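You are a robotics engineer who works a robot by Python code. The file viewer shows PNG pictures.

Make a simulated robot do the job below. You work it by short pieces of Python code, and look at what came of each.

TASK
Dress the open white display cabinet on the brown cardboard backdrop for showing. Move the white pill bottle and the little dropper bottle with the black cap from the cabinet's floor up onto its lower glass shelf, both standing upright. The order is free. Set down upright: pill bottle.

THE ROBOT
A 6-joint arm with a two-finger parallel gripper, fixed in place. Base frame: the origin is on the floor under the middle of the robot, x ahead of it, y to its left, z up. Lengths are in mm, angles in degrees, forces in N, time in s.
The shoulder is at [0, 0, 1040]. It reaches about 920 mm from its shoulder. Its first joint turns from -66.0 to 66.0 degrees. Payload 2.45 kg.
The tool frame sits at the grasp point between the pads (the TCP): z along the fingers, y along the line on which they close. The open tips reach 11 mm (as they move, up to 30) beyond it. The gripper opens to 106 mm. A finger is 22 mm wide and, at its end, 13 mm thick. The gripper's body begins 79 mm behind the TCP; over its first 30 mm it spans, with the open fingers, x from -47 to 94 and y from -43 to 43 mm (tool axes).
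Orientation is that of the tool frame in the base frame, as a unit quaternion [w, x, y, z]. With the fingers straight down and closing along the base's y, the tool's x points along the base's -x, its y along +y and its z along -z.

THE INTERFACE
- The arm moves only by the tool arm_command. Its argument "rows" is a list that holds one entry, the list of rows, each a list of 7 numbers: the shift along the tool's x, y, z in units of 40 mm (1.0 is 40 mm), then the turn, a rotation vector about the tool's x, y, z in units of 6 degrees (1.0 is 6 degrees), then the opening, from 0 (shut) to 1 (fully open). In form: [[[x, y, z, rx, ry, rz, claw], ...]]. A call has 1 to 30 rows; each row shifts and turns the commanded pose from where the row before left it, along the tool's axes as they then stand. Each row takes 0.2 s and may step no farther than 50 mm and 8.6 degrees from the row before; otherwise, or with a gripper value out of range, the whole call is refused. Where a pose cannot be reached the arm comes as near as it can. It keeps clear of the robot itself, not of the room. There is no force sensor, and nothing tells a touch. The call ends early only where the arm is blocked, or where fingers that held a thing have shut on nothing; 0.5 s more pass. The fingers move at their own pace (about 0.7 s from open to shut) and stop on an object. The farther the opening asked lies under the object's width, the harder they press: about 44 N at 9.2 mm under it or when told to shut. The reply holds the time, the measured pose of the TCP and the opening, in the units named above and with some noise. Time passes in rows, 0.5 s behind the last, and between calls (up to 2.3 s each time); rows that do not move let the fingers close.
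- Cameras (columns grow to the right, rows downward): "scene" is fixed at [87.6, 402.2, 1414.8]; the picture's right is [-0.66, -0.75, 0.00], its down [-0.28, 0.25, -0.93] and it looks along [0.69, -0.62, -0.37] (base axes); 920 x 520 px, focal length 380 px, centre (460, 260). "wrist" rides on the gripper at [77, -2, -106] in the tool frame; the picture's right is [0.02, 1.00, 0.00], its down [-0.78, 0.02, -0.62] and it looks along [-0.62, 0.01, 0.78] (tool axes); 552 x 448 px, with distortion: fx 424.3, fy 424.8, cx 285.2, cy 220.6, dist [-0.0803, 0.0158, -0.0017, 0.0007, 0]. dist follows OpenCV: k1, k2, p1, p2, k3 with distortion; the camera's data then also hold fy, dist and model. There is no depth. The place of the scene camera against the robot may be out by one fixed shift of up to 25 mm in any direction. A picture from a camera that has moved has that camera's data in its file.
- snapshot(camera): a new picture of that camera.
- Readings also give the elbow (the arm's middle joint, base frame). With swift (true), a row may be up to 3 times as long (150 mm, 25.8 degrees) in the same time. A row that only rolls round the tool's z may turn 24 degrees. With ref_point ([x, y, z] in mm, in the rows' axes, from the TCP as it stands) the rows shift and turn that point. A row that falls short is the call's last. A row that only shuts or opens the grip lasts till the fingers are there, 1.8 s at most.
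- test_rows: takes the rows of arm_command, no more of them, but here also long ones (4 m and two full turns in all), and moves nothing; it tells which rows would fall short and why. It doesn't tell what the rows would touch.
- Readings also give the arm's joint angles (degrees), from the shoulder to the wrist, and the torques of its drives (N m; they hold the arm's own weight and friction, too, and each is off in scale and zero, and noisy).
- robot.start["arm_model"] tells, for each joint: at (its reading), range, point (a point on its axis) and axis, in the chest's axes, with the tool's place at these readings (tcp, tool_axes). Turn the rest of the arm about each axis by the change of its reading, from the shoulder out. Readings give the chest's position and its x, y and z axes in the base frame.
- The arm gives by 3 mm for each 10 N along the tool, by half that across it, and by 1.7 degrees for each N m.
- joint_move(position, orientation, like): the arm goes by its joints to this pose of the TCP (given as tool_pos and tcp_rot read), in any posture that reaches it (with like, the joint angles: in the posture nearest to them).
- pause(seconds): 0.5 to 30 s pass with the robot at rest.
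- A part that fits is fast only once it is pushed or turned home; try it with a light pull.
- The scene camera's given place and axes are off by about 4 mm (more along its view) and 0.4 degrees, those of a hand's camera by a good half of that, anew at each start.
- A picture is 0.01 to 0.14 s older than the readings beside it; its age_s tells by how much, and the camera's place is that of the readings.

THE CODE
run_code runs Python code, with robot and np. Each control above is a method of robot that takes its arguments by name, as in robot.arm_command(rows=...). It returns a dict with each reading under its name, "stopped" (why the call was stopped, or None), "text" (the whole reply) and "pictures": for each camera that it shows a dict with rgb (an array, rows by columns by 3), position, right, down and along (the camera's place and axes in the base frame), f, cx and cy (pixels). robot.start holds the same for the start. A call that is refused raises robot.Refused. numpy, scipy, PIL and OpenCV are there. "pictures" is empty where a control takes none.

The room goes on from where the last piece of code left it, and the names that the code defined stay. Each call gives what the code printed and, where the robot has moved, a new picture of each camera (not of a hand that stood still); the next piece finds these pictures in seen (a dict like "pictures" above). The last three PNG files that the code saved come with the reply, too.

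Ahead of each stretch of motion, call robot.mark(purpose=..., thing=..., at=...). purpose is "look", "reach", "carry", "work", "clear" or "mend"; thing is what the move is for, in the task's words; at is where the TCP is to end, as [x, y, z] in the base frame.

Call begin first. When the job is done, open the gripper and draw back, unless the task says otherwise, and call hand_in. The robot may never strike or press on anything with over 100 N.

Request:
begin()

```text
The code runs in /workdir/runs/start0.
t: 0.0
tool_pos: [313.2, 43.1, 1228.2]
tcp_rot: [0.0, 0.001, 1.0, 0.0]
width: 106.2
joint angles: [-7.9, -9.4, 0.0, 68.3, 0.0, 90.0, 7.9]
joint torques: [0.36, -7.58, 1.69, -8.79, -0.04, -0.18, -0.06]
elbow: [-46.6, -5.7, 1347.9]
chest position: [0.2, -0.3, 1039.7]
chest axes: [[1.0, 0.0, 0.0], [0.0, 1.0, 0.0], [0.0, 0.0, 1.0]]
at 0 s; pictures: scene, wrist
```

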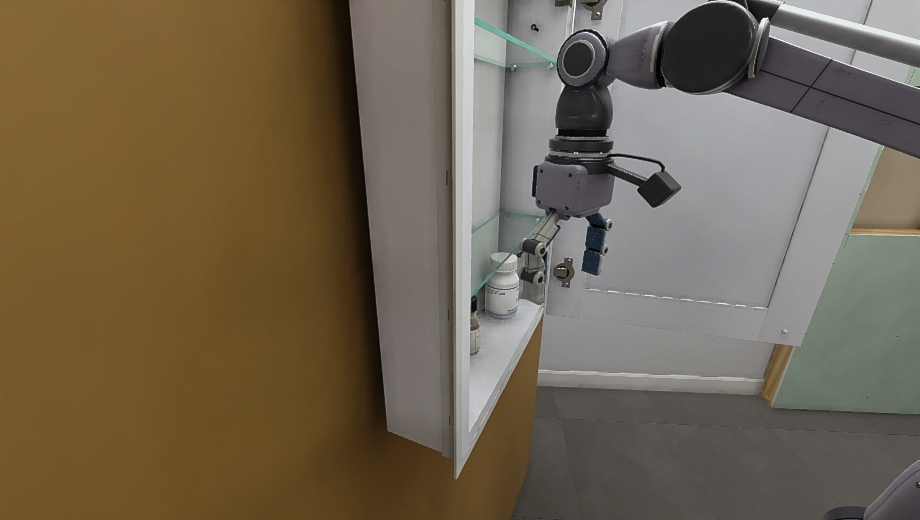

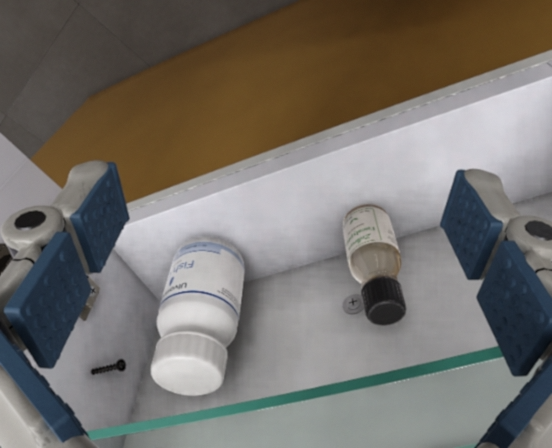

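```python
import json, cv2
from PIL import Image
s=robot.start
for k,v in s.items():
    if k not in('pictures',):
        print(k, v)
for c,p in s['pictures'].items():
    print(c,{k:(v if k!='rgb' else v.shape) for k,v in p.items()})
Image.fromarray(s['pictures']['scene']['rgb'][0:520,330:740]).resize((1230,1560),Image.LANCZOS).save('a.png')
Image.fromarray(s['pictures']['wrist']['rgb']).resize((1380,1120),Image.LANCZOS).save('b.png')
```

```text
stopped None
text t: 0.0
tool_pos: [313.2, 43.1, 1228.2]
tcp_rot: [0.0, 0.001, 1.0, 0.0]
width: 106.2
joint angles: [-7.9, -9.4, 0.0, 68.3, 0.0, 90.0, 7.9]
joint torques: [0.36, -7.58, 1.69, -8.79, -0.04, -0.18, -0.06]
elbow: [-46.6, -5.7, 1347.9]
chest position: [0.2, -0.3, 1039.7]
chest axes: [[1.0, 0.0, 0.0], [0.0, 1.0, 0.0], [0.0, 0.0, 1.0]]
t 0.0
tool_pos [313.2, 43.1, 1228.2]
tcp_rot [0.0, 0.001, 1.0, 0.0]
width 106.2
joint angles [-7.9, -9.4, 0.0, 68.3, 0.0, 90.0, 7.9]
joint torques [0.36, -7.58, 1.69, -8.79, -0.04, -0.18, -0.06]
elbow [-46.6, -5.7, 1347.9]
chest position [0.2, -0.3, 1039.7]
chest axes [[1.0, 0.0, 0.0], [0.0, 1.0, 0.0], [0.0, 0.0, 1.0]]
arm_model {'at': [-7.88, -9.38, 0.0, 68.26, 0.0, 89.99, 7.88], 'range': [[-64.0, 64.0], [-52.0, 84.0], [0.0, 0.0], [28.0, 167.0], [-164.0, 164.0], [-115.0, 115.0], [-172.0, 172.0]], 'point': [[0.0, 0.0, -115.0], [0.0, 0.0, 0.0], [-15.1, -2.1, 92.3], [-50.4, -7.0, 307.8], [214.6, 29.7, 414.5], [313.6, 43.4, 414.5], [313.7, 43.4, 350.5]], 'axis': [[0.0, 0.0, -1.0], [0.0, 0.0, 0.0], [0.0, 0.0, 0.0], [0.0, 0.0, 0.0], [0.9906, 0.1371, 0.0], [-0.1371, 0.9906, 0.0], [0.0001, 0.0, -1.0]], 'slides': [False, False, False, False, False, False, False], 'tcp': [313.7, 43.4, 188.5], 'tool_axes': [[-1.0, -0.0001, -0.0001], [-0.0001, 1.0, 0.0], [0.0001, 0.0, -1.0]]}
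scene {'position': array([  87.6,  402.2, 1414.8]), 'right': array([-0.6641, -0.7477,  0.    ]), 'down': array([-0.2792,  0.2479, -0.9277]), 'along': array([ 0.6936, -0.616 , -0.3734]), 'f': 379.8, 'cx': 460.0, 'cy': 260.0, 'age_s': 0.094, 'rgb': (520, 920, 3)}
wrist {'position': array([ 235.9,   41.6, 1335. ]), 'right': array([-0.0215,  0.9998, -0.0016]), 'down': array([0.7834, 0.0178, 0.6212]), 'along': array([ 0.6211,  0.012 , -0.7836]), 'f': 424.3, 'cx': 285.2, 'cy': 220.6, 'fy': 424.8, 'dist': array([-0.0803,  0.0158, -0.0017,  0.0007,  0.    ]), 'model': 'radial', 'age_s': 0.073, 'rgb': (448, 552, 3)}
at 0 s; pictures: a.png, b.png
```

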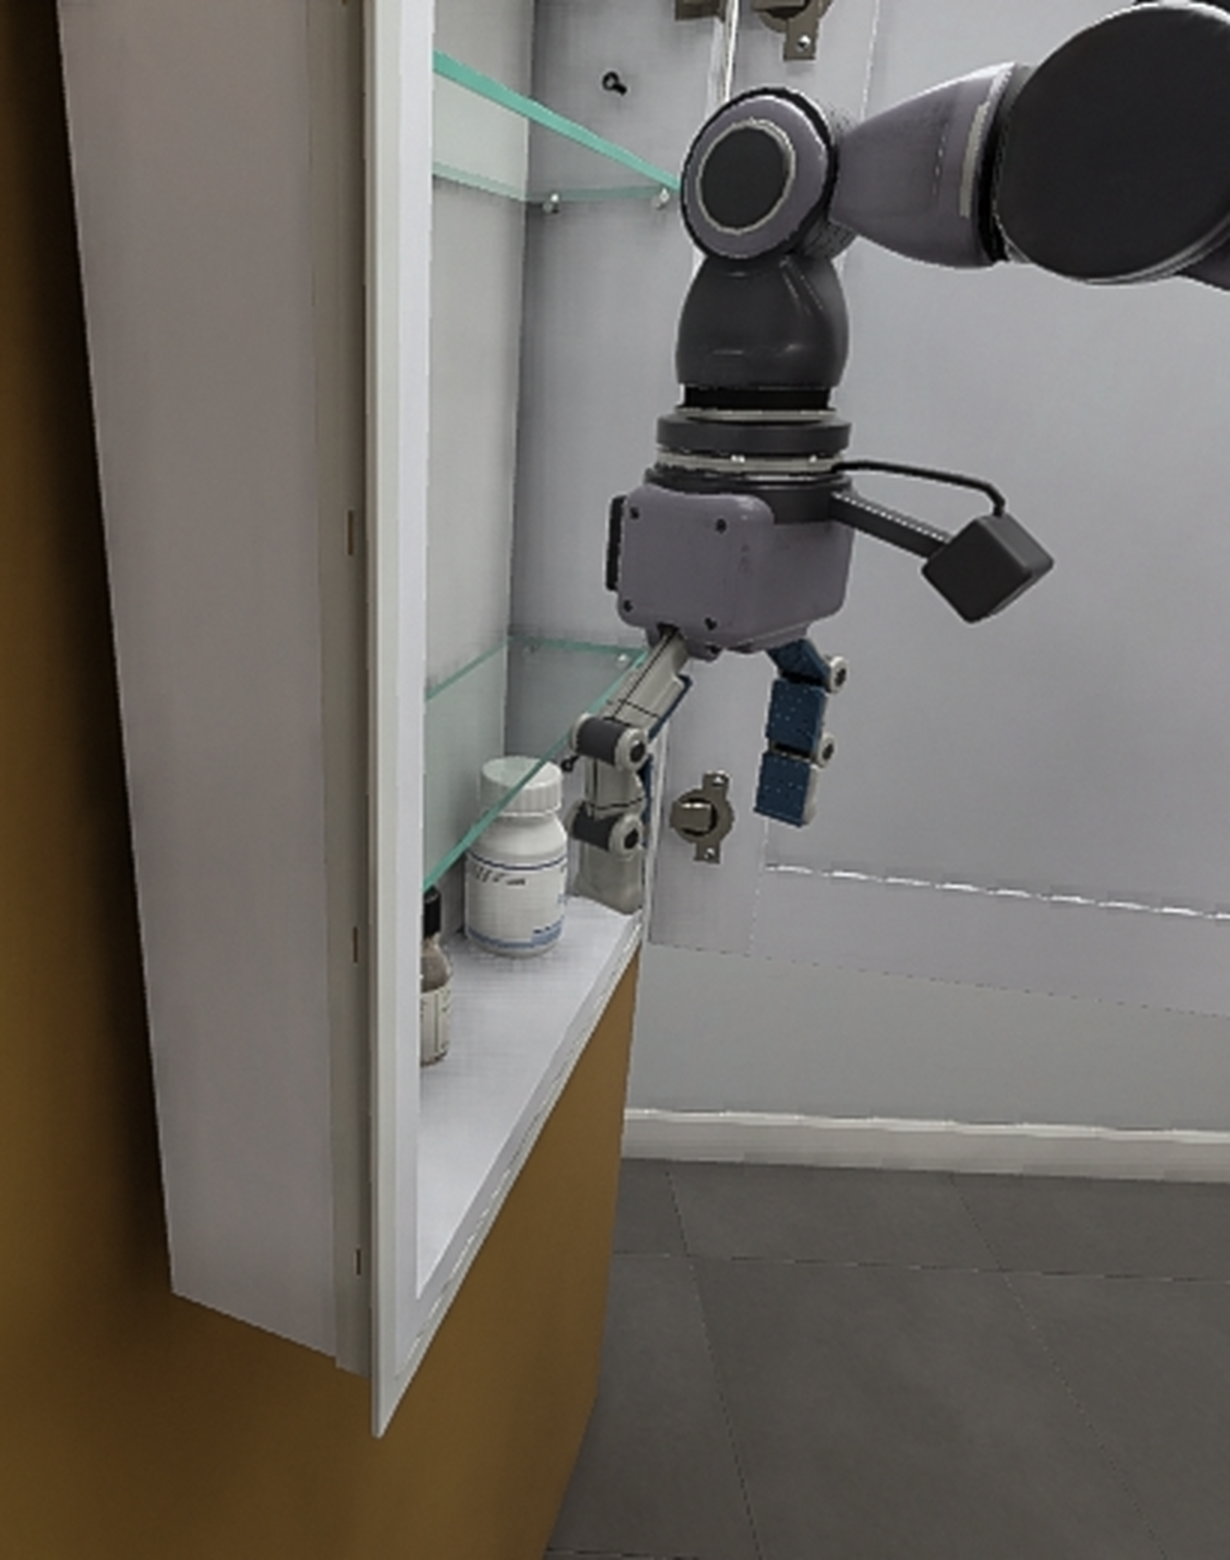

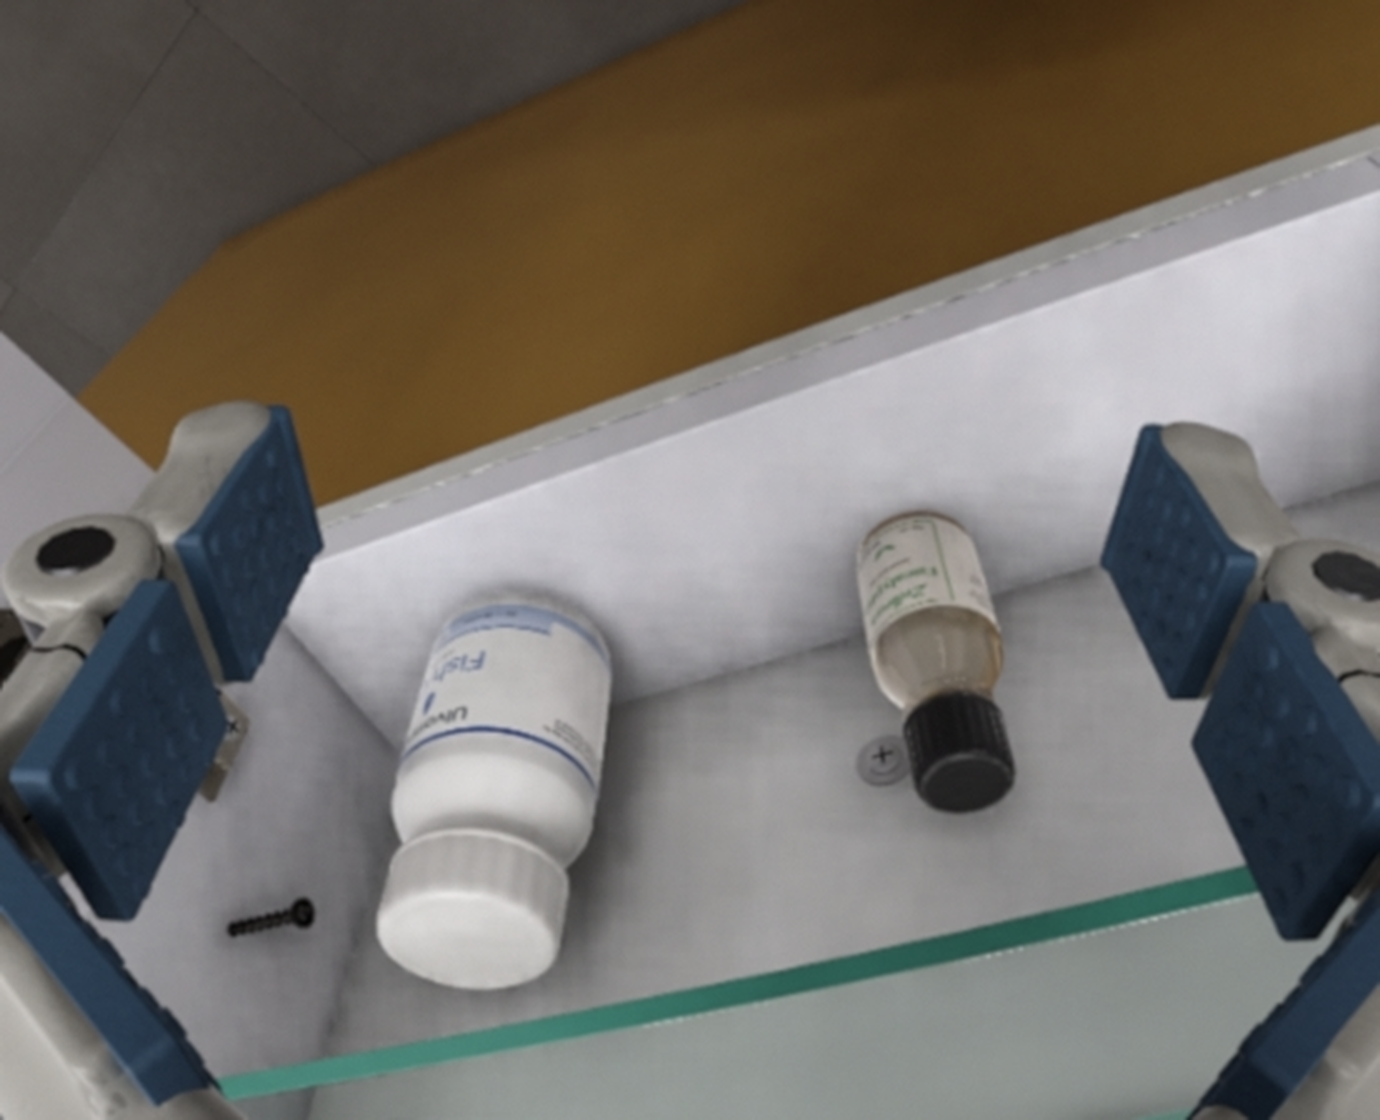

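```python
from scipy.spatial.transform import Rotation as R
from scipy.optimize import least_squares
np.set_printoptions(precision=2,suppress=True)
def ray(p,u,v):
    if 'dist' in p:
        K=np.array([[p['f'],0,p['cx']],[0,p.get('fy',p['f']),p['cy']],[0,0,1]])
        x,y=cv2.undistortPoints(np.array([[[u,v]]],float),K,np.array(p['dist'],float))[0,0]
    else:
        x,y=(u-p['cx'])/p['f'],(v-p['cy'])/p['f']
    d=x*np.array(p['right'])+y*np.array(p['down'])+np.array(p['along'])
    return np.array(p['position'],float),d/np.linalg.norm(d)
def proj(p,P):
    P=np.atleast_2d(np.array(P,float))-p['position']
    z=P@p['along'];x=P@p['right']/z;y=P@p['down']/z
    if 'dist' in p:
        k1,k2,p1,p2,k3=p['dist'];r=x*x+y*y;k=1+k1*r+k2*r*r+k3*r**3
        x,y=x*k+2*p1*x*y+p2*(r+2*x*x),y*k+p1*(r+2*y*y)+2*p2*x*y
    return np.stack([p['cx']+p['f']*x,p['cy']+p.get('fy',p['f'])*y],1)
def tri(rs):
    A=np.zeros((3,3));b=np.zeros(3)
    for o,d in rs:
        M=np.eye(3)-np.outer(d,d);A+=M;b+=M@o
    P=np.linalg.solve(A,b)
    return P,[float(np.linalg.norm(np.cross(P-o,d))) for o,d in rs]
def hitz(r,z):
    o,d=r;return o+d*(z-o[2])/d[2]
def crop(p,x0,y0,x1,y1,k,name,grid=10):
    im=np.array(Image.fromarray(p['rgb'][y0:y1,x0:x1]).resize(((x1-x0)*k,(y1-y0)*k),Image.BICUBIC)).copy()
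    if grid:
        for x in range(-(-x0//grid)*grid,x1,grid):
            X=int((x-x0+.5)*k);cv2.line(im,(X,0),(X,8),(255,0,0),1);cv2.putText(im,str(x),(X-12,20),0,.4,(255,0,0),1)
        for y in range(-(-y0//grid)*grid,y1,grid):
            Y=int((y-y0+.5)*k);cv2.line(im,(0,Y),(8,Y),(255,0,0),1);cv2.putText(im,str(y),(10,Y+4),0,.4,(255,0,0),1)
    Image.fromarray(im).save(name)
S0=s['pictures']['scene'];W0=s['pictures']['wrist']
print(tri([ray(S0,503.3,256.3),ray(W0,187,375.5)]))
print('screw',tri([ray(S0,519,254.7),ray(W0,121,365)]))
crop(S0,440,190,620,380,7,'a.png')
crop(S0,440,0,620,130,7,'b.png')
crop(S0,370,340,550,500,7,'c.png')
```

```text
(array([ 451.74,   -9.67, 1202.94]), [1.66748718370076, 1.6674871837008043])
screw (array([ 454.76,  -50.63, 1194.85]), [2.3360520153160707, 2.33605201531595])
at 0 s; pictures: a.png, b.png, c.png
```

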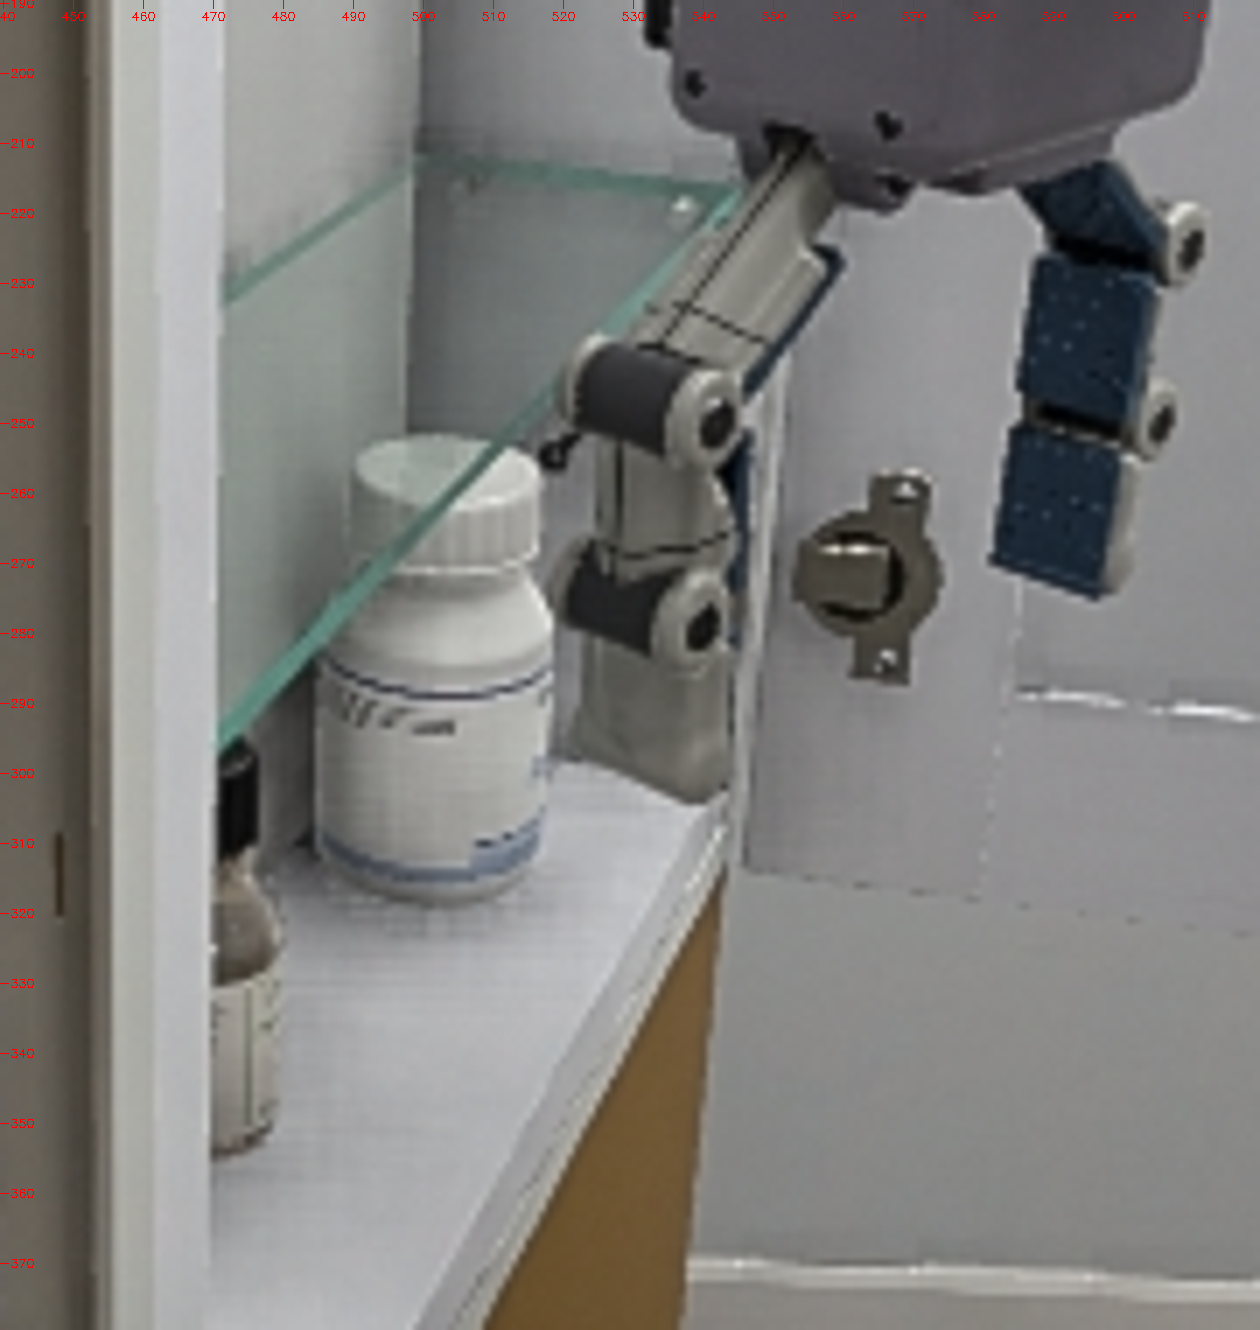

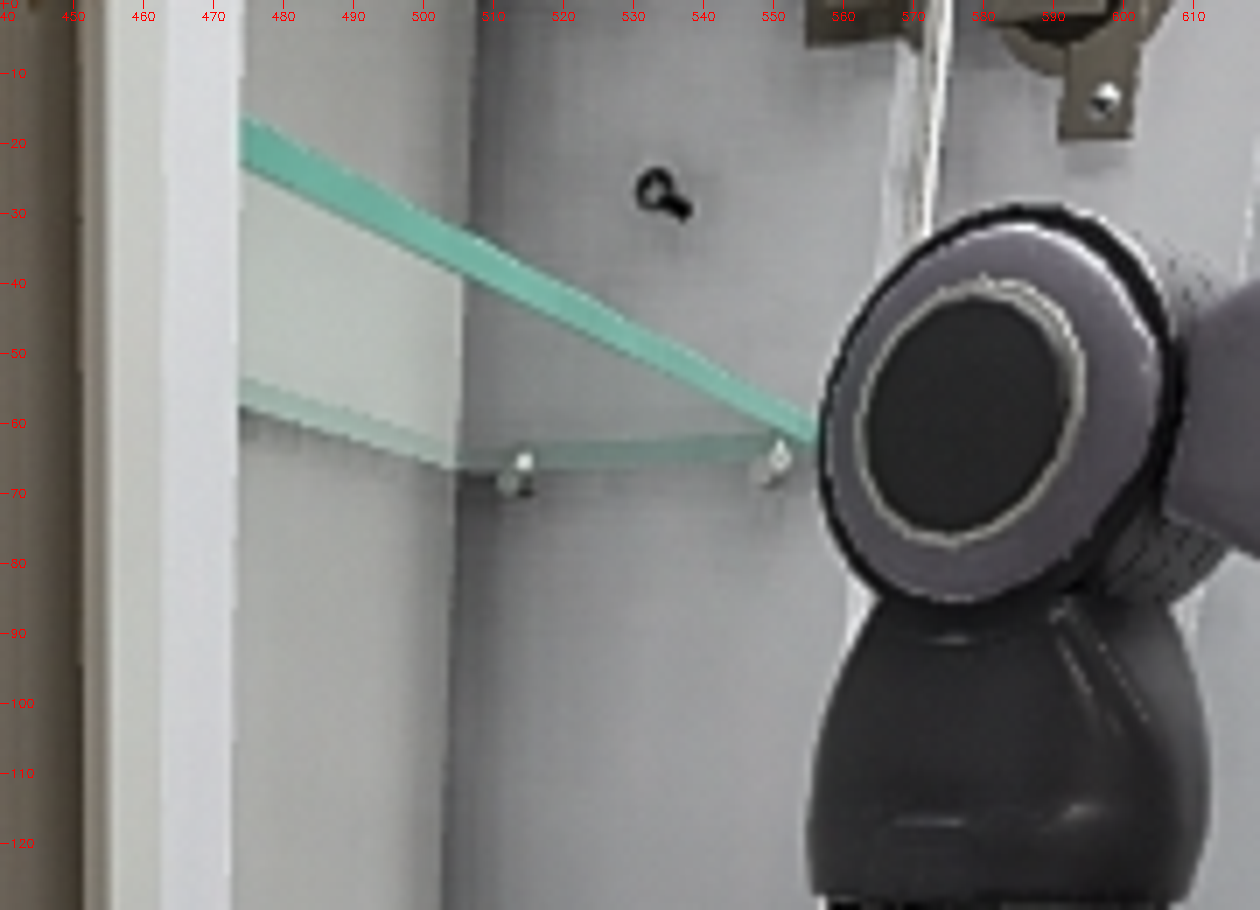

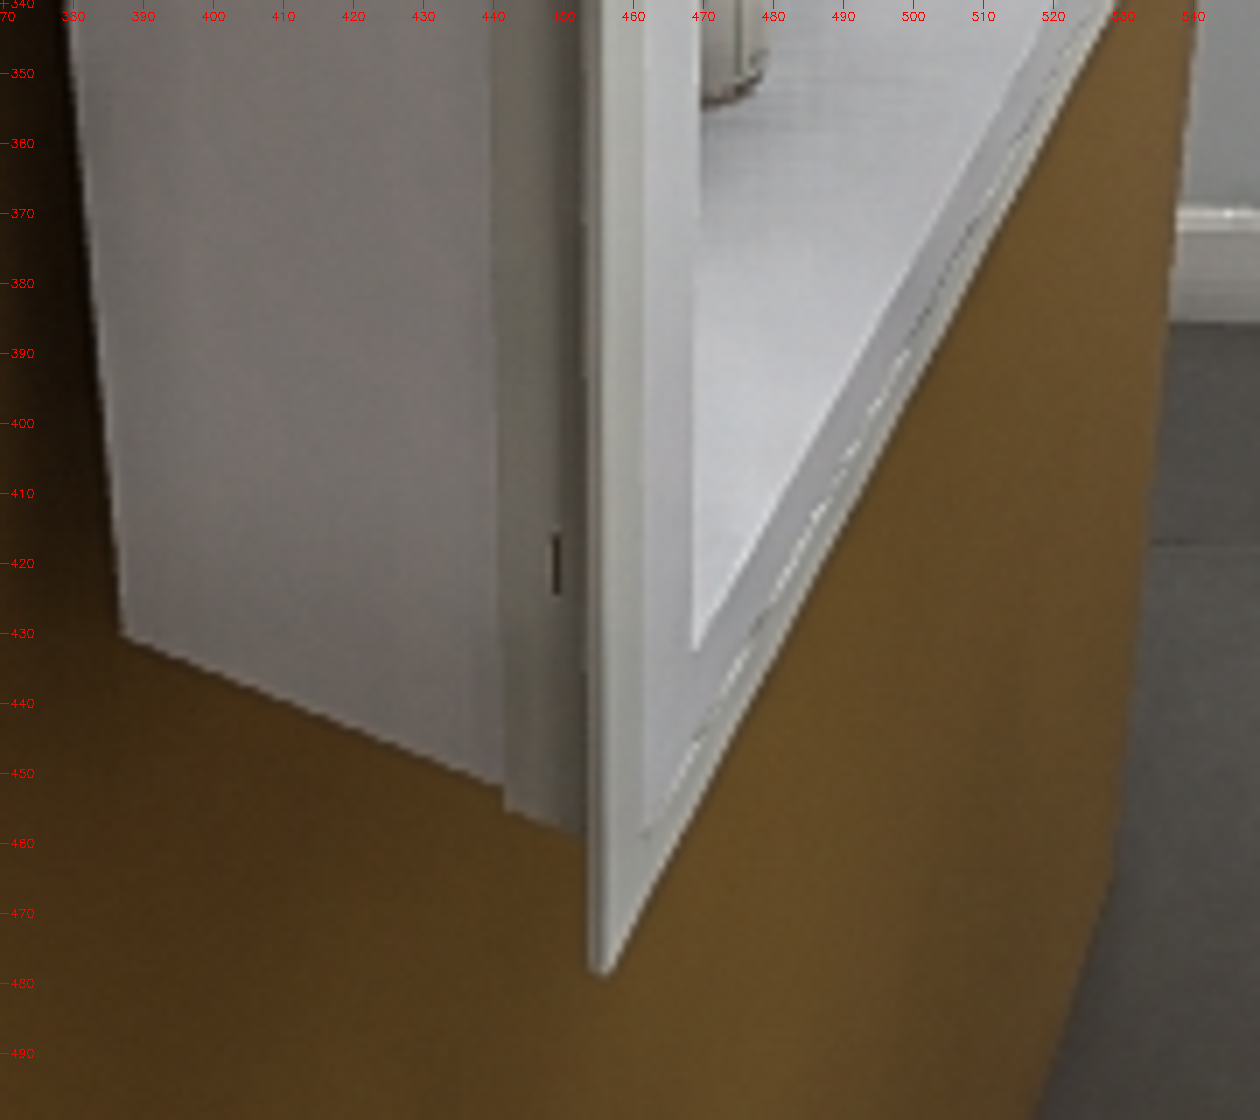

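```python
T0=np.array([313.4,43.2,1228.2])
for sy in(-1,1):
  for sx in (-1,1):
    P=T0+[sx*11,sy*53,-11]
    print(sx,sy,proj(S0,P),proj(W0,P)*2.5)
print('wrist',proj(S0,[313.6,43.4,1454.3]),proj(S0,[313.6,43.4,1390.3]), 'cam',proj(S0,W0['position']))
def w(u,v): return ray(W0,(u+.5)/2.5-.5,(v+.5)/2.5-.5)
for u,v,y in[(286,408,-53),(322,550,-53),(1145,428,53),(1102,558,53),(188,543,-53),(250,678,-53),(1243,565,53),(1171,695,53)]:
    o,d=w(u,v);print(o+d*(T0[1]+y-o[1])/d[1]-T0)
def plane(r1,r2):
    n=np.cross(r1[1],r2[1]);n/=np.linalg.norm(n);return n,n@r1[0]
def line(p1,p2,ys=(-50,0,100,200)):
    d=np.cross(p1[0],p2[0]);d/=np.linalg.norm(d)
    print(' dir',d,np.degrees(np.arctan(d[0]/d[1])),[np.degrees(np.arctan(p[0][1]/p[0][0])) for p in(p1,p2)])
    for y in ys: print('  ',np.linalg.solve([p1[0],p2[0],[0,1,0]],[p1[1],p2[1],y]))
print('floor front');line(plane(w(322,561),w(1378,191)),plane(ray(S0,469,432.5),ray(S0,539,306)))
print('shelf top front');line(plane(w(225,1099),w(1255,889)),plane(ray(S0,471,292.5),ray(S0,543,216.5)))
print('shelf bot front');line(plane(w(222,1078),w(1250,865)),plane(ray(S0,471,297.5),ray(S0,519,247)))
im=S0['rgb'].copy()
im=np.array(Image.fromarray(im[0:320,500:720]).resize((880,1280),Image.BICUBIC))
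for P in [[313.6,43.4,1454.3],[313.6,43.4,1390.3],W0['position'],T0+[0,0,79]]+[T0+[sx*11,sy*53,-11] for sx in(-1,1) for sy in (-1,1)]:
    u,v=proj(S0,P)[0];cv2.circle(im,(int((u-500+.5)*4),int((v+.5)*4)),4,(255,0,0),-1)
Image.fromarray(im).save('a.png')
```

```text
-1 -1 [[591.82 276.9 ]] [[299.33 378.02]]
1 -1 [[576.45 271.63]] [[333.13 517.15]]
-1 1 [[539.56 303.85]] [[1129.16  394.17]]
1 1 [[523.7  296.81]] [[1088.65  530.83]]
wrist [[583.65  62.59]] [[576.01 133.06]] cam [[643.2  199.23]]
[-10.35 -53.    -4.87]
[ 11.71 -53.    -4.66]
[-10.22  53.    -4.26]
[10.84 53.   -4.86]
[-12.44 -53.    24.82]
[  9.04 -53.    22.36]
[-12.46  53.    25.35]
[ 9.29 53.   22.39]
floor front
 dir [ 0.4  -0.92 -0.  ] -23.683480733429143 [np.float64(23.56441829620344), np.float64(23.60473142192755)]
   [ 399.44  -50.   1134.02]
   [ 377.51    0.   1134.22]
   [ 333.64  100.   1134.62]
   [ 289.78  200.   1135.02]
shelf top front
 dir [ 0.41 -0.91 -0.01] -24.139909242915245 [np.float64(23.560671060715645), np.float64(23.886045679200723)]
   [ 415.94  -50.   1261.17]
   [ 393.53    0.   1261.49]
   [ 348.71  100.   1262.12]
   [ 303.9   200.   1262.76]
shelf bot front
 dir [ 0.39 -0.92  0.  ] -23.25341579497316 [np.float64(23.292471920118246), np.float64(23.271195829613525)]
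   [ 408.38  -50.   1261.49]
   [ 386.89    0.   1261.47]
   [ 343.92  100.   1261.43]
   [ 300.95  200.   1261.38]
at 0 s; pictures: a.png
```

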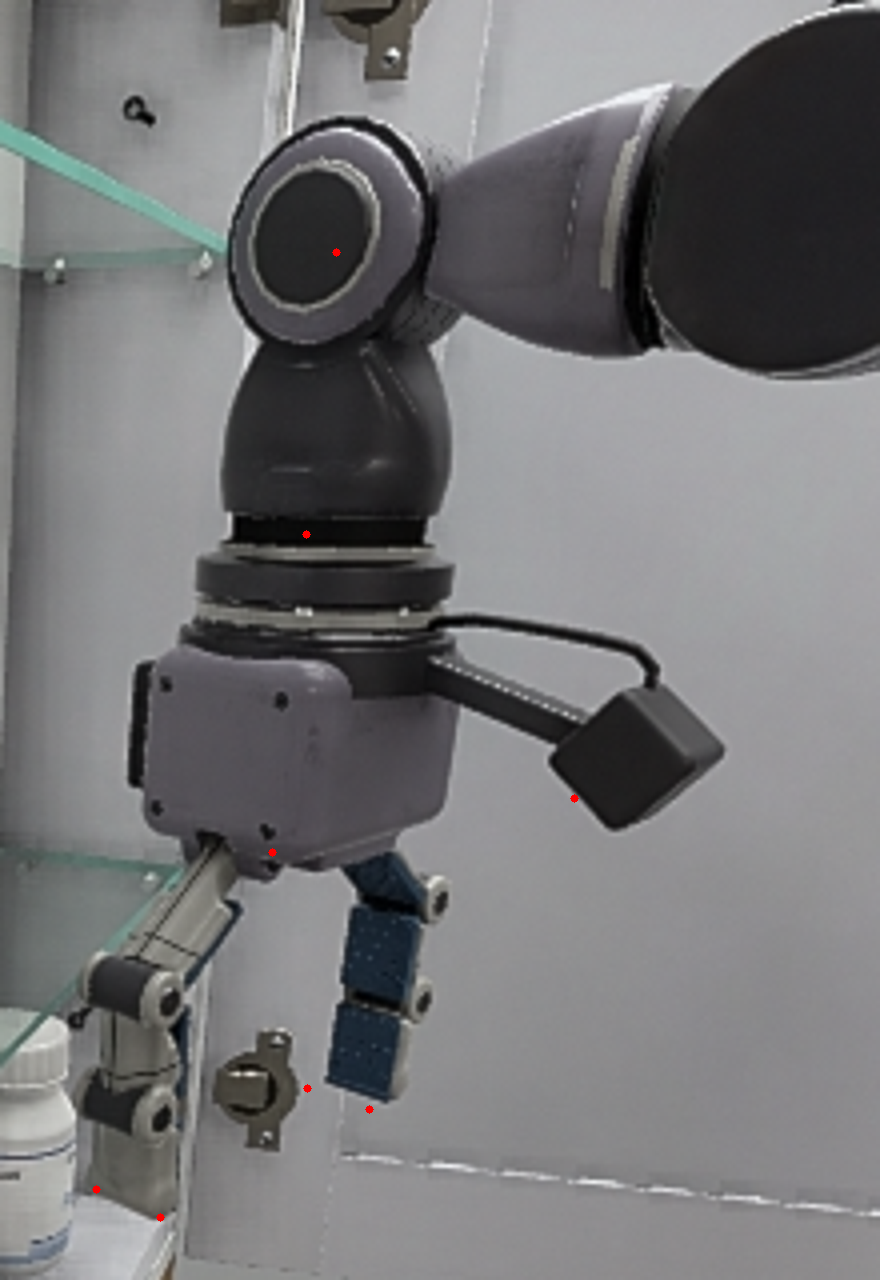

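```python
def snap(cam,n=4):
    ps=[robot.snapshot(camera=cam)['pictures'][cam] for i in range(n)]
    p=dict(ps[0]);p['rgb']=np.mean([q['rgb'] for q in ps],0).round().astype(np.uint8)
    for k in('position','right','down','along'): p[k]=np.mean([q[k] for q in ps],0)
    return p
W0=snap('wrist');S0=snap('scene')
print({k:v for k,v in W0.items() if k!='rgb'})
crop(W0,60,200,270,448,6,'a.png')
crop(W0,310,180,450,350,8,'b.png')
crop(W0,0,140,160,448,4,'c.png',20)
```

```text
{'position': array([ 235.9,   41.6, 1335. ]), 'right': array([-0.02,  1.  , -0.  ]), 'down': array([0.78, 0.02, 0.62]), 'along': array([ 0.62,  0.01, -0.78]), 'f': 424.3, 'cx': 285.2, 'cy': 220.6, 'fy': 424.8, 'dist': array([-0.08,  0.02, -0.  ,  0.  ,  0.  ]), 'model': 'radial', 'age_s': 0.073}
at 0 s; pictures: a.png, b.png, c.png
```

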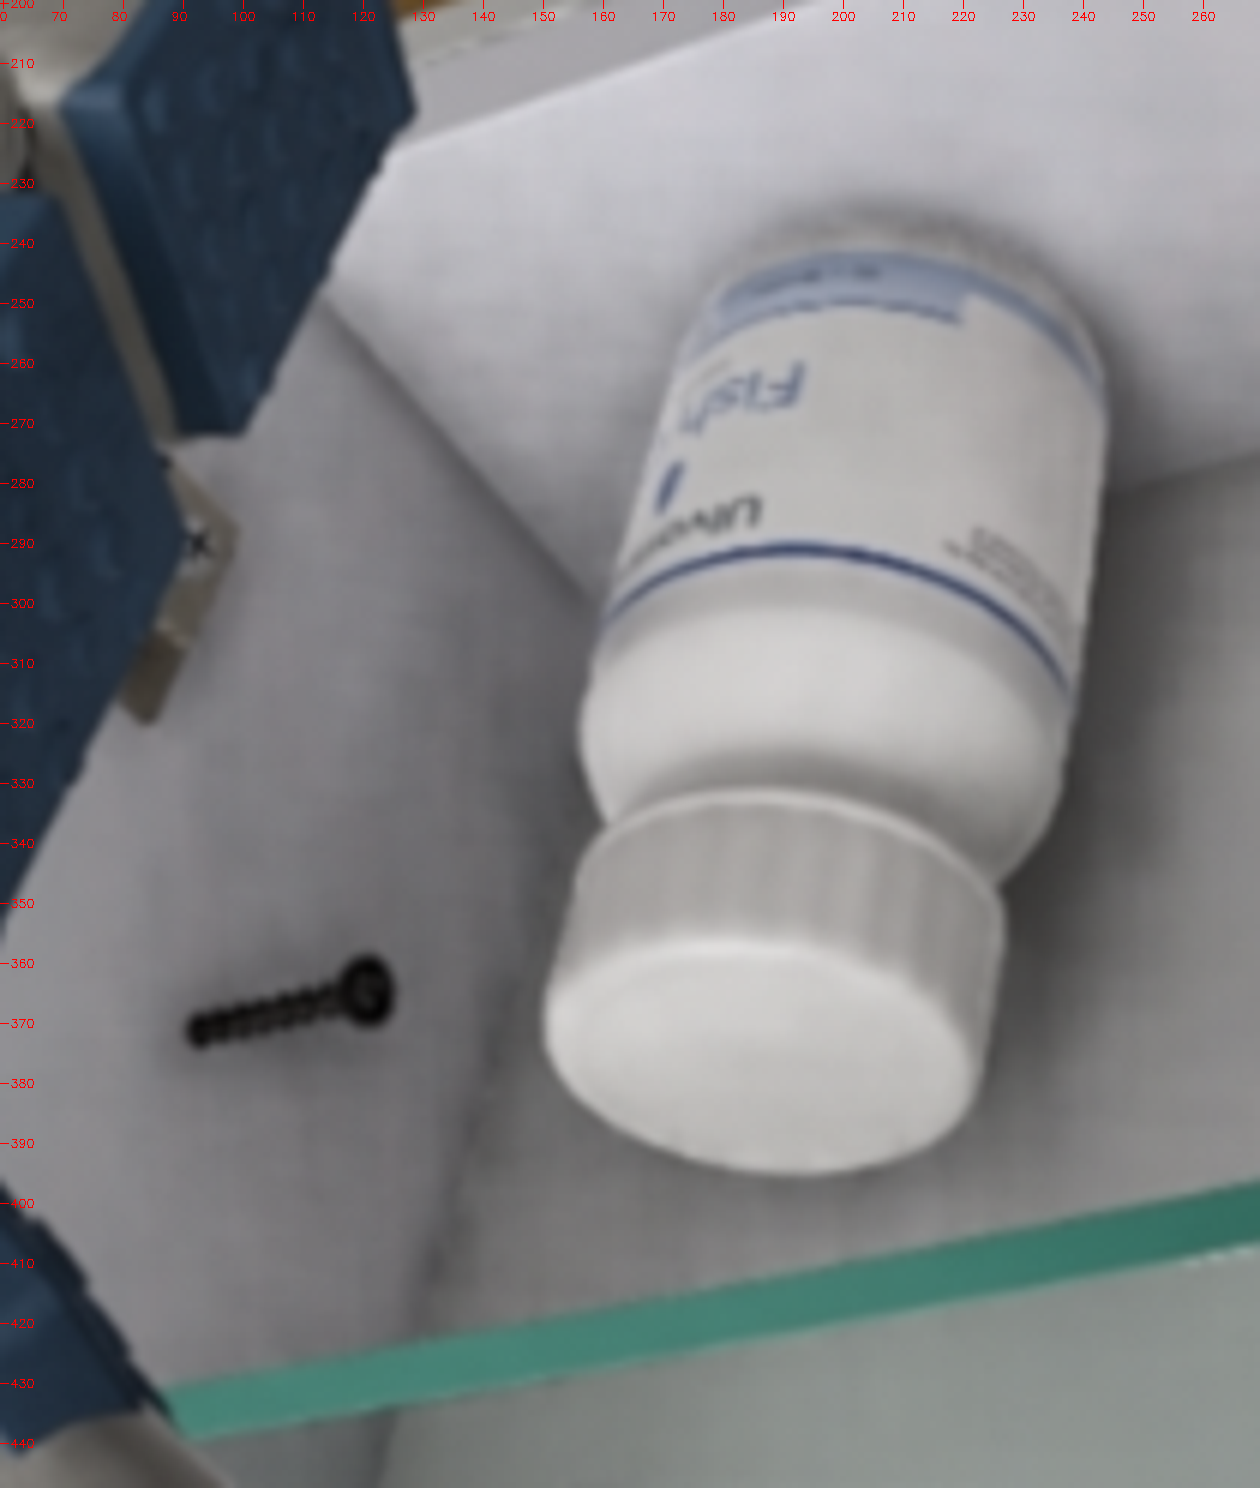

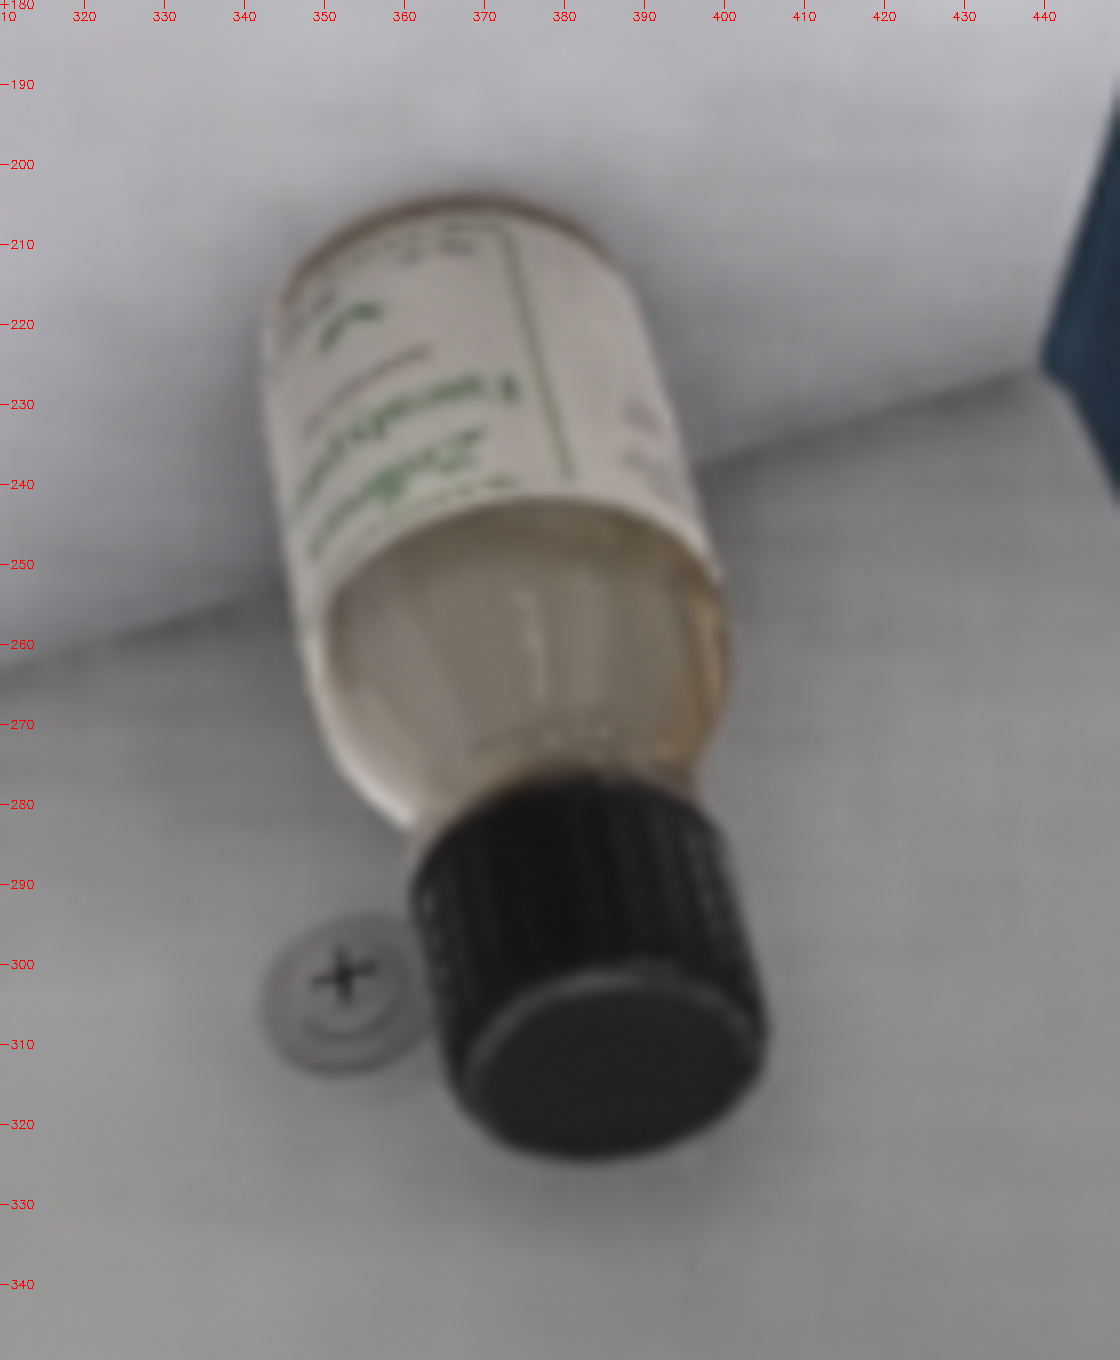

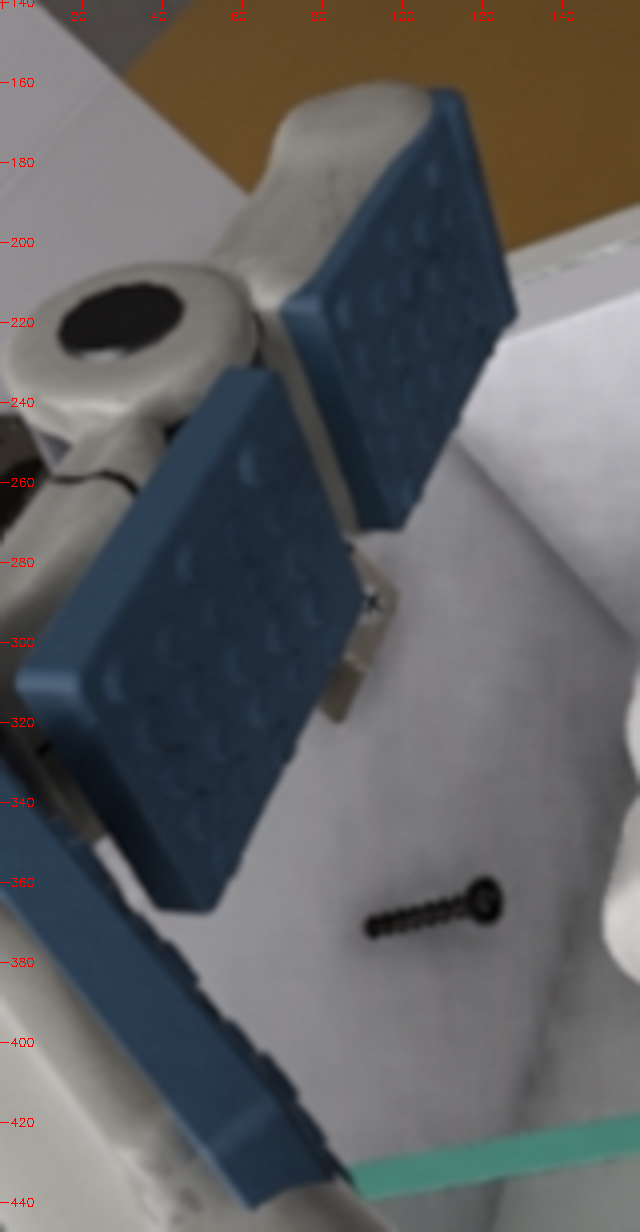

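```python
init=dict(sx=4,sy=4,sz=0,yaw=23.6,zf=1120,af=355,ab=450,br=-250,bl=50,zs=1260,ts=5,asf=365,zu=1470,
 pa=412,pb=-190,pz=1200,pr=24,da=410,db=-85,dz=1190,dr=15,ka=400,kb=-230,kz=1192,la=390,lb=-180,lz=1130,ga=400,gb=-80,gz=1150,gz2=1125,tip=7)
def cab(m,a,b,z):
    t=np.radians(m['yaw']);return np.array([a*np.cos(t)-b*np.sin(t),a*np.sin(t)+b*np.cos(t),z])
def uncab(m,P):
    t=np.radians(m['yaw']);P=np.array(P);return np.stack([P[...,0]*np.cos(t)+P[...,1]*np.sin(t),-P[...,0]*np.sin(t)+P[...,1]*np.cos(t),P[...,2]],-1)
def rp(p,P,uv): return list(proj(p,P)[0]-uv)
def rl(p,A,B,uvs):
    n=np.cross(A-p['position'],B-p['position']);n/=np.linalg.norm(n)
    return [p['f']*n@ray(p,*uv)[1] for uv in uvs]
def rcyl(p,C,r,uvs):
    out=[]
    for uv in uvs:
        o,d=ray(p,*uv);h=d[:2]/np.linalg.norm(d[:2]);q=C[:2]-o[:2]
        out.append((abs(h[0]*q[1]-h[1]*q[0])-r)*p['f']/np.linalg.norm(C-o))
    return out
def rcirc(p,C,r,uvs):
    return [(np.linalg.norm(hitz(ray(p,*uv),C[2])-C)-r)*abs(ray(p,*uv)[1][2])*p['f']/np.linalg.norm(C-p['position']) for uv in uvs]
def sc(m,p):
    q=dict(p);q['position']=p['position']+[m['sx'],m['sy'],m['sz']];return q
def res0(m):
    g=type('g',(),m);c=lambda a,b,z:cab(m,a,b,z);S=sc(m,S0);r=[]
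    r+=[g.sx/12,g.sy/12,g.sz/12,(g.tip-8)/2,(g.ts-5.5)/1]
    r+=rp(S,T0+[11,-53,-g.tip],(581.3,269.7))+rp(S,T0+[-11,-53,-g.tip],(596.3,275))
    r+=rp(S,T0+[0,0,162],(582,132))[:1]
    r+=rl(W0,c(g.af,0,g.zf),c(g.af,1,g.zf),[(128,223.7),(192,200.3),(551,76)])
    r+=rl(S,c(g.af,0,g.zf),c(g.af,1,g.zf),[(517,342)])+rp(S,c(g.af,g.bl,g.zf),(468.7,433))+rp(S,c(g.af,g.br,g.zf),(538.5,304.5))
    r+=rl(W0,c(g.ab,0,g.zf),c(g.ab,1,g.zf),[(247,281),(312,262.7),(400,237),(436,226)])
    r+=rl(W0,c(0,g.br,g.zf),c(1,g.br,g.zf),[(114,250),(157,299)])
    r+=rl(W0,c(g.ab,g.br,0),c(g.ab,g.br,1),[(139,383),(131,415)])
    r+=rl(S,c(g.ab,g.br,0),c(g.ab,g.br,1),[(499,197),(503,120),(507.5,5)])
    r+=rl(W0,c(g.asf,0,g.zs),c(g.asf,1,g.zs),[(92,439.5),(268,406.5),(501.7,355.3)])
    r+=rl(W0,c(g.asf,0,g.zs-g.ts),c(g.asf,1,g.zs-g.ts),[(90,430.7),(268,396.3),(499.7,345.7)])
    r+=rl(S,c(g.asf,0,g.zs),c(g.asf,1,g.zs),[(471,292.5),(543,216.5)])
    r+=rl(S,c(g.asf,0,g.zs-g.ts),c(g.asf,1,g.zs-g.ts),[(471,297.5),(519,247)])
    r+=rl(S,c(g.asf,0,g.zu),c(g.asf,1,g.zu),[(475,23),(555,63)])
    r+=rp(W0,c(g.pa,g.pb,g.pz),(186.3,375.7))+rp(S,c(g.pa,g.pb,g.pz),(503.3,256.8))
    r+=rcyl(W0,c(g.pa,g.pb,1150),g.pr,[(171.5,260),(159.5,305),(243.7,275),(238.3,315)])+rcyl(S,c(g.pa,g.pb,1150),g.pr,[(484.7,295),(518.3,290)])
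    r+=rp(W0,c(g.ka,g.kb,g.kz),(120.5,364.7))+rp(S,c(g.ka,g.kb,g.kz),(518.7,254.5))+rp(W0,c(g.ka,g.br,g.kz),(92.5,371.3))
    r+=rp(W0,c(g.la,g.lb,g.lz),(219.7,253))+rp(S,c(g.la,g.lb,g.lz),(507.3,310.3))+[np.hypot(g.la-g.pa,g.lb-g.pb)-g.pr]
    r+=rp(W0,c(g.da,g.db,g.dz),(386,312.5))
    r+=rcyl(W0,c(g.da,g.db,1140),g.dr,[(342.3,228),(347,259),(391,222),(399,250)])+rcyl(S,c(g.da,g.db,1140),g.dr,[(479.3,335)])
    r+=rp(W0,c(g.ga,g.gb,g.gz),(381,239.3))+rp(S,c(g.ga,g.gb,g.gz),(475.3,330.5))+rp(W0,c(g.ga,g.gb,g.gz2),(372.7,208.5))+rp(S,c(g.ga,g.gb,g.gz2),(475,350))+[np.hypot(g.ga-g.da,g.gb-g.db)-g.dr]
    r+=rcirc(W0,c(g.da,g.db,g.zf+2),g.dr,[(367,203.5)])+rcirc(S,c(g.da,g.db,g.zf+1),g.dr-1,[(471,355)])
    r+=rcirc(S,c(g.pa,g.pb,g.zf+1),g.pr-1.5,[(501,318.7)])
    return r
def fit(f,init):
    ks=list(init);o=least_squares(lambda x:f(dict(zip(ks,x))),[float(init[k]) for k in ks],loss='soft_l1')
    sd=np.sqrt(np.diag(np.linalg.pinv(o.jac.T@o.jac)))
    print(', '.join('%s=%.1f(%.1f)'%t for t in zip(ks,o.x,sd)));print(np.round(o.fun,1))
    return dict(zip(ks,o.x))
M=fit(res0,init)
S=sc(M,S0)
o,d=ray(S,546,314)
for z in(1100,1105,1110,1115):
    print(z,uncab(M,hitz(ray(S,546,314),z)),uncab(M,hitz(ray(S,800,346),z)),uncab(M,hitz(ray(W0,8,140),z)),uncab(M,hitz(ray(W0,61,187),z)))
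for uv in[(99,288),(92.5,290),(84,320),(91,306)]:
    o,d=ray(W0,*uv);o=uncab(M,o);d=uncab(M,d);print('hinge',o+d*(M['br']+2-o[1])/d[1])
```

```text
sx=1.1(4.6), sy=9.6(8.6), sz=4.2(3.4), yaw=23.5(0.1), zf=1099.0(4.2), af=365.8(2.4), ab=451.6(3.9), br=-259.3(3.9), bl=62.2(3.8), zs=1255.4(2.1), ts=4.3(0.5), asf=371.8(3.6), zu=1475.9(5.3), pa=419.9(3.3), pb=-195.8(2.8), pz=1198.2(2.4), pr=27.1(0.6), da=427.6(3.6), db=-74.4(1.2), dz=1181.8(2.9), dr=16.8(0.5), ka=406.5(3.2), kb=-237.2(3.6), kz=1189.5(2.7), la=402.4(3.1), lb=-175.1(2.5), lz=1116.7(4.0), ga=412.6(3.4), gb=-66.1(1.1), gz=1138.8(3.7), gz2=1107.2(4.4), tip=6.9(1.4)
[ 0.1  0.8  0.3 -0.6 -1.2 -0.1  0.3  0.3  0.1 -0.1  0.  -0.5 -0.1  1.6
 -0.4 -0.2  2.9 -2.6  0.   0.5  0.5  0.2 -0.4 -0.2  1.   0.3 -0.5  0.5
  0.4  0.3 -0.3 -0.6  0.2 -0.2  0.9  0.3  1.2 -0.4 -0.6  0.4 -0.9  0.2
  0.1 -0.2  0.1  0.5 -0.7  0.6 -0.5  0.3  0.  -0.1  0.  -0.2  0.3 -0.1
  0.  -0.1 -0.1 -0.2 -0.2  0.   0.1 -0.  -0.2  0.1  0.3 -0.2 -0.1 -0.1
  0.  -0.2 -0.  -0.   0.  -0.2  0.   0.3 -0.2  0.1 -0.2]
1100 [ 348.31 -218.47 1100.  ] [  -4.3 -281.8 1100. ] [ 278.58 -265.32 1100.  ] [ 320.82 -257.12 1100.  ]
1105 [ 346.7  -209.68 1105.  ] [  -0.39 -272.01 1105.  ] [ 277.61 -260.86 1105.  ] [ 318.95 -252.84 1105.  ]
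1110 [ 345.08 -200.89 1110.  ] [   3.53 -262.23 1110.  ] [ 276.63 -256.4  1110.  ] [ 317.08 -248.55 1110.  ]
1115 [ 343.47 -192.09 1115.  ] [   7.44 -252.44 1115.  ] [ 275.66 -251.94 1115.  ] [ 315.21 -244.27 1115.  ]
hinge [ 383.86 -257.32 1138.1 ]
hinge [ 379.68 -257.32 1143.53]
hinge [ 383.33 -257.32 1166.34]
hinge [ 383.88 -257.32 1154.23]
at 0 s; pictures: none, as the robot has not moved
```

```python
from scipy.spatial.transform import Slerp
from scipy.interpolate import PchipInterpolator
def ori(yaw,tilt):
    y,t=np.radians([yaw,tilt])
    z=np.array([np.cos(y)*np.cos(t),np.sin(y)*np.cos(t),-np.sin(t)]);Y=np.array([-np.sin(y),np.cos(y),0])
    return R.from_matrix(np.stack([np.cross(Y,z),Y,z],1))
def pose(r):
    q=r['tcp_rot'];return np.array(r['tool_pos'],float),R.from_quat([q[1],q[2],q[3],q[0]])
def torows(cur,seq):
    p,r=cur;rows=[]
    for P,Q,wd in seq:
        rows.append([*(r.inv().apply(P-p)/40),*(np.degrees((r.inv()*Q).as_rotvec())/6),float(np.clip(wd/106,0,1))]);p,r=P,Q
    return [[[float(x) for x in q] for q in rows]]
C=lambda a,b,z:cab(M,a,b,z)
cur=pose(s)
Op=ori(13.5,30);Od=ori(23.5,30)
seq=[(C(335,-181,1170),Op,70),(C(412,-194.5,1142),Op,70),(C(325,-179,1160),Op,70),(C(320,-170,1230),Op,70),(C(325,-165,1320),Op,70),(C(406,-170,1298),Op,70),
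(C(330,-157,1320),Op,70),(C(320,-120,1240),ori(18,30),70),(C(345,-74,1160),Od,70),(C(413,-74,1135),Od,70),(C(330,-74,1155),Od,70),(C(325,-74,1220),Od,70),(C(330,-74,1310),Od,70),(C(400,-60,1290),Od,70),(C(310,-70,1330),Od,70)]
print(robot.test_rows(rows=torows(cur,seq))['text'])
```

```text
every row is in reach
at 0 s; pictures: scene, wrist
```

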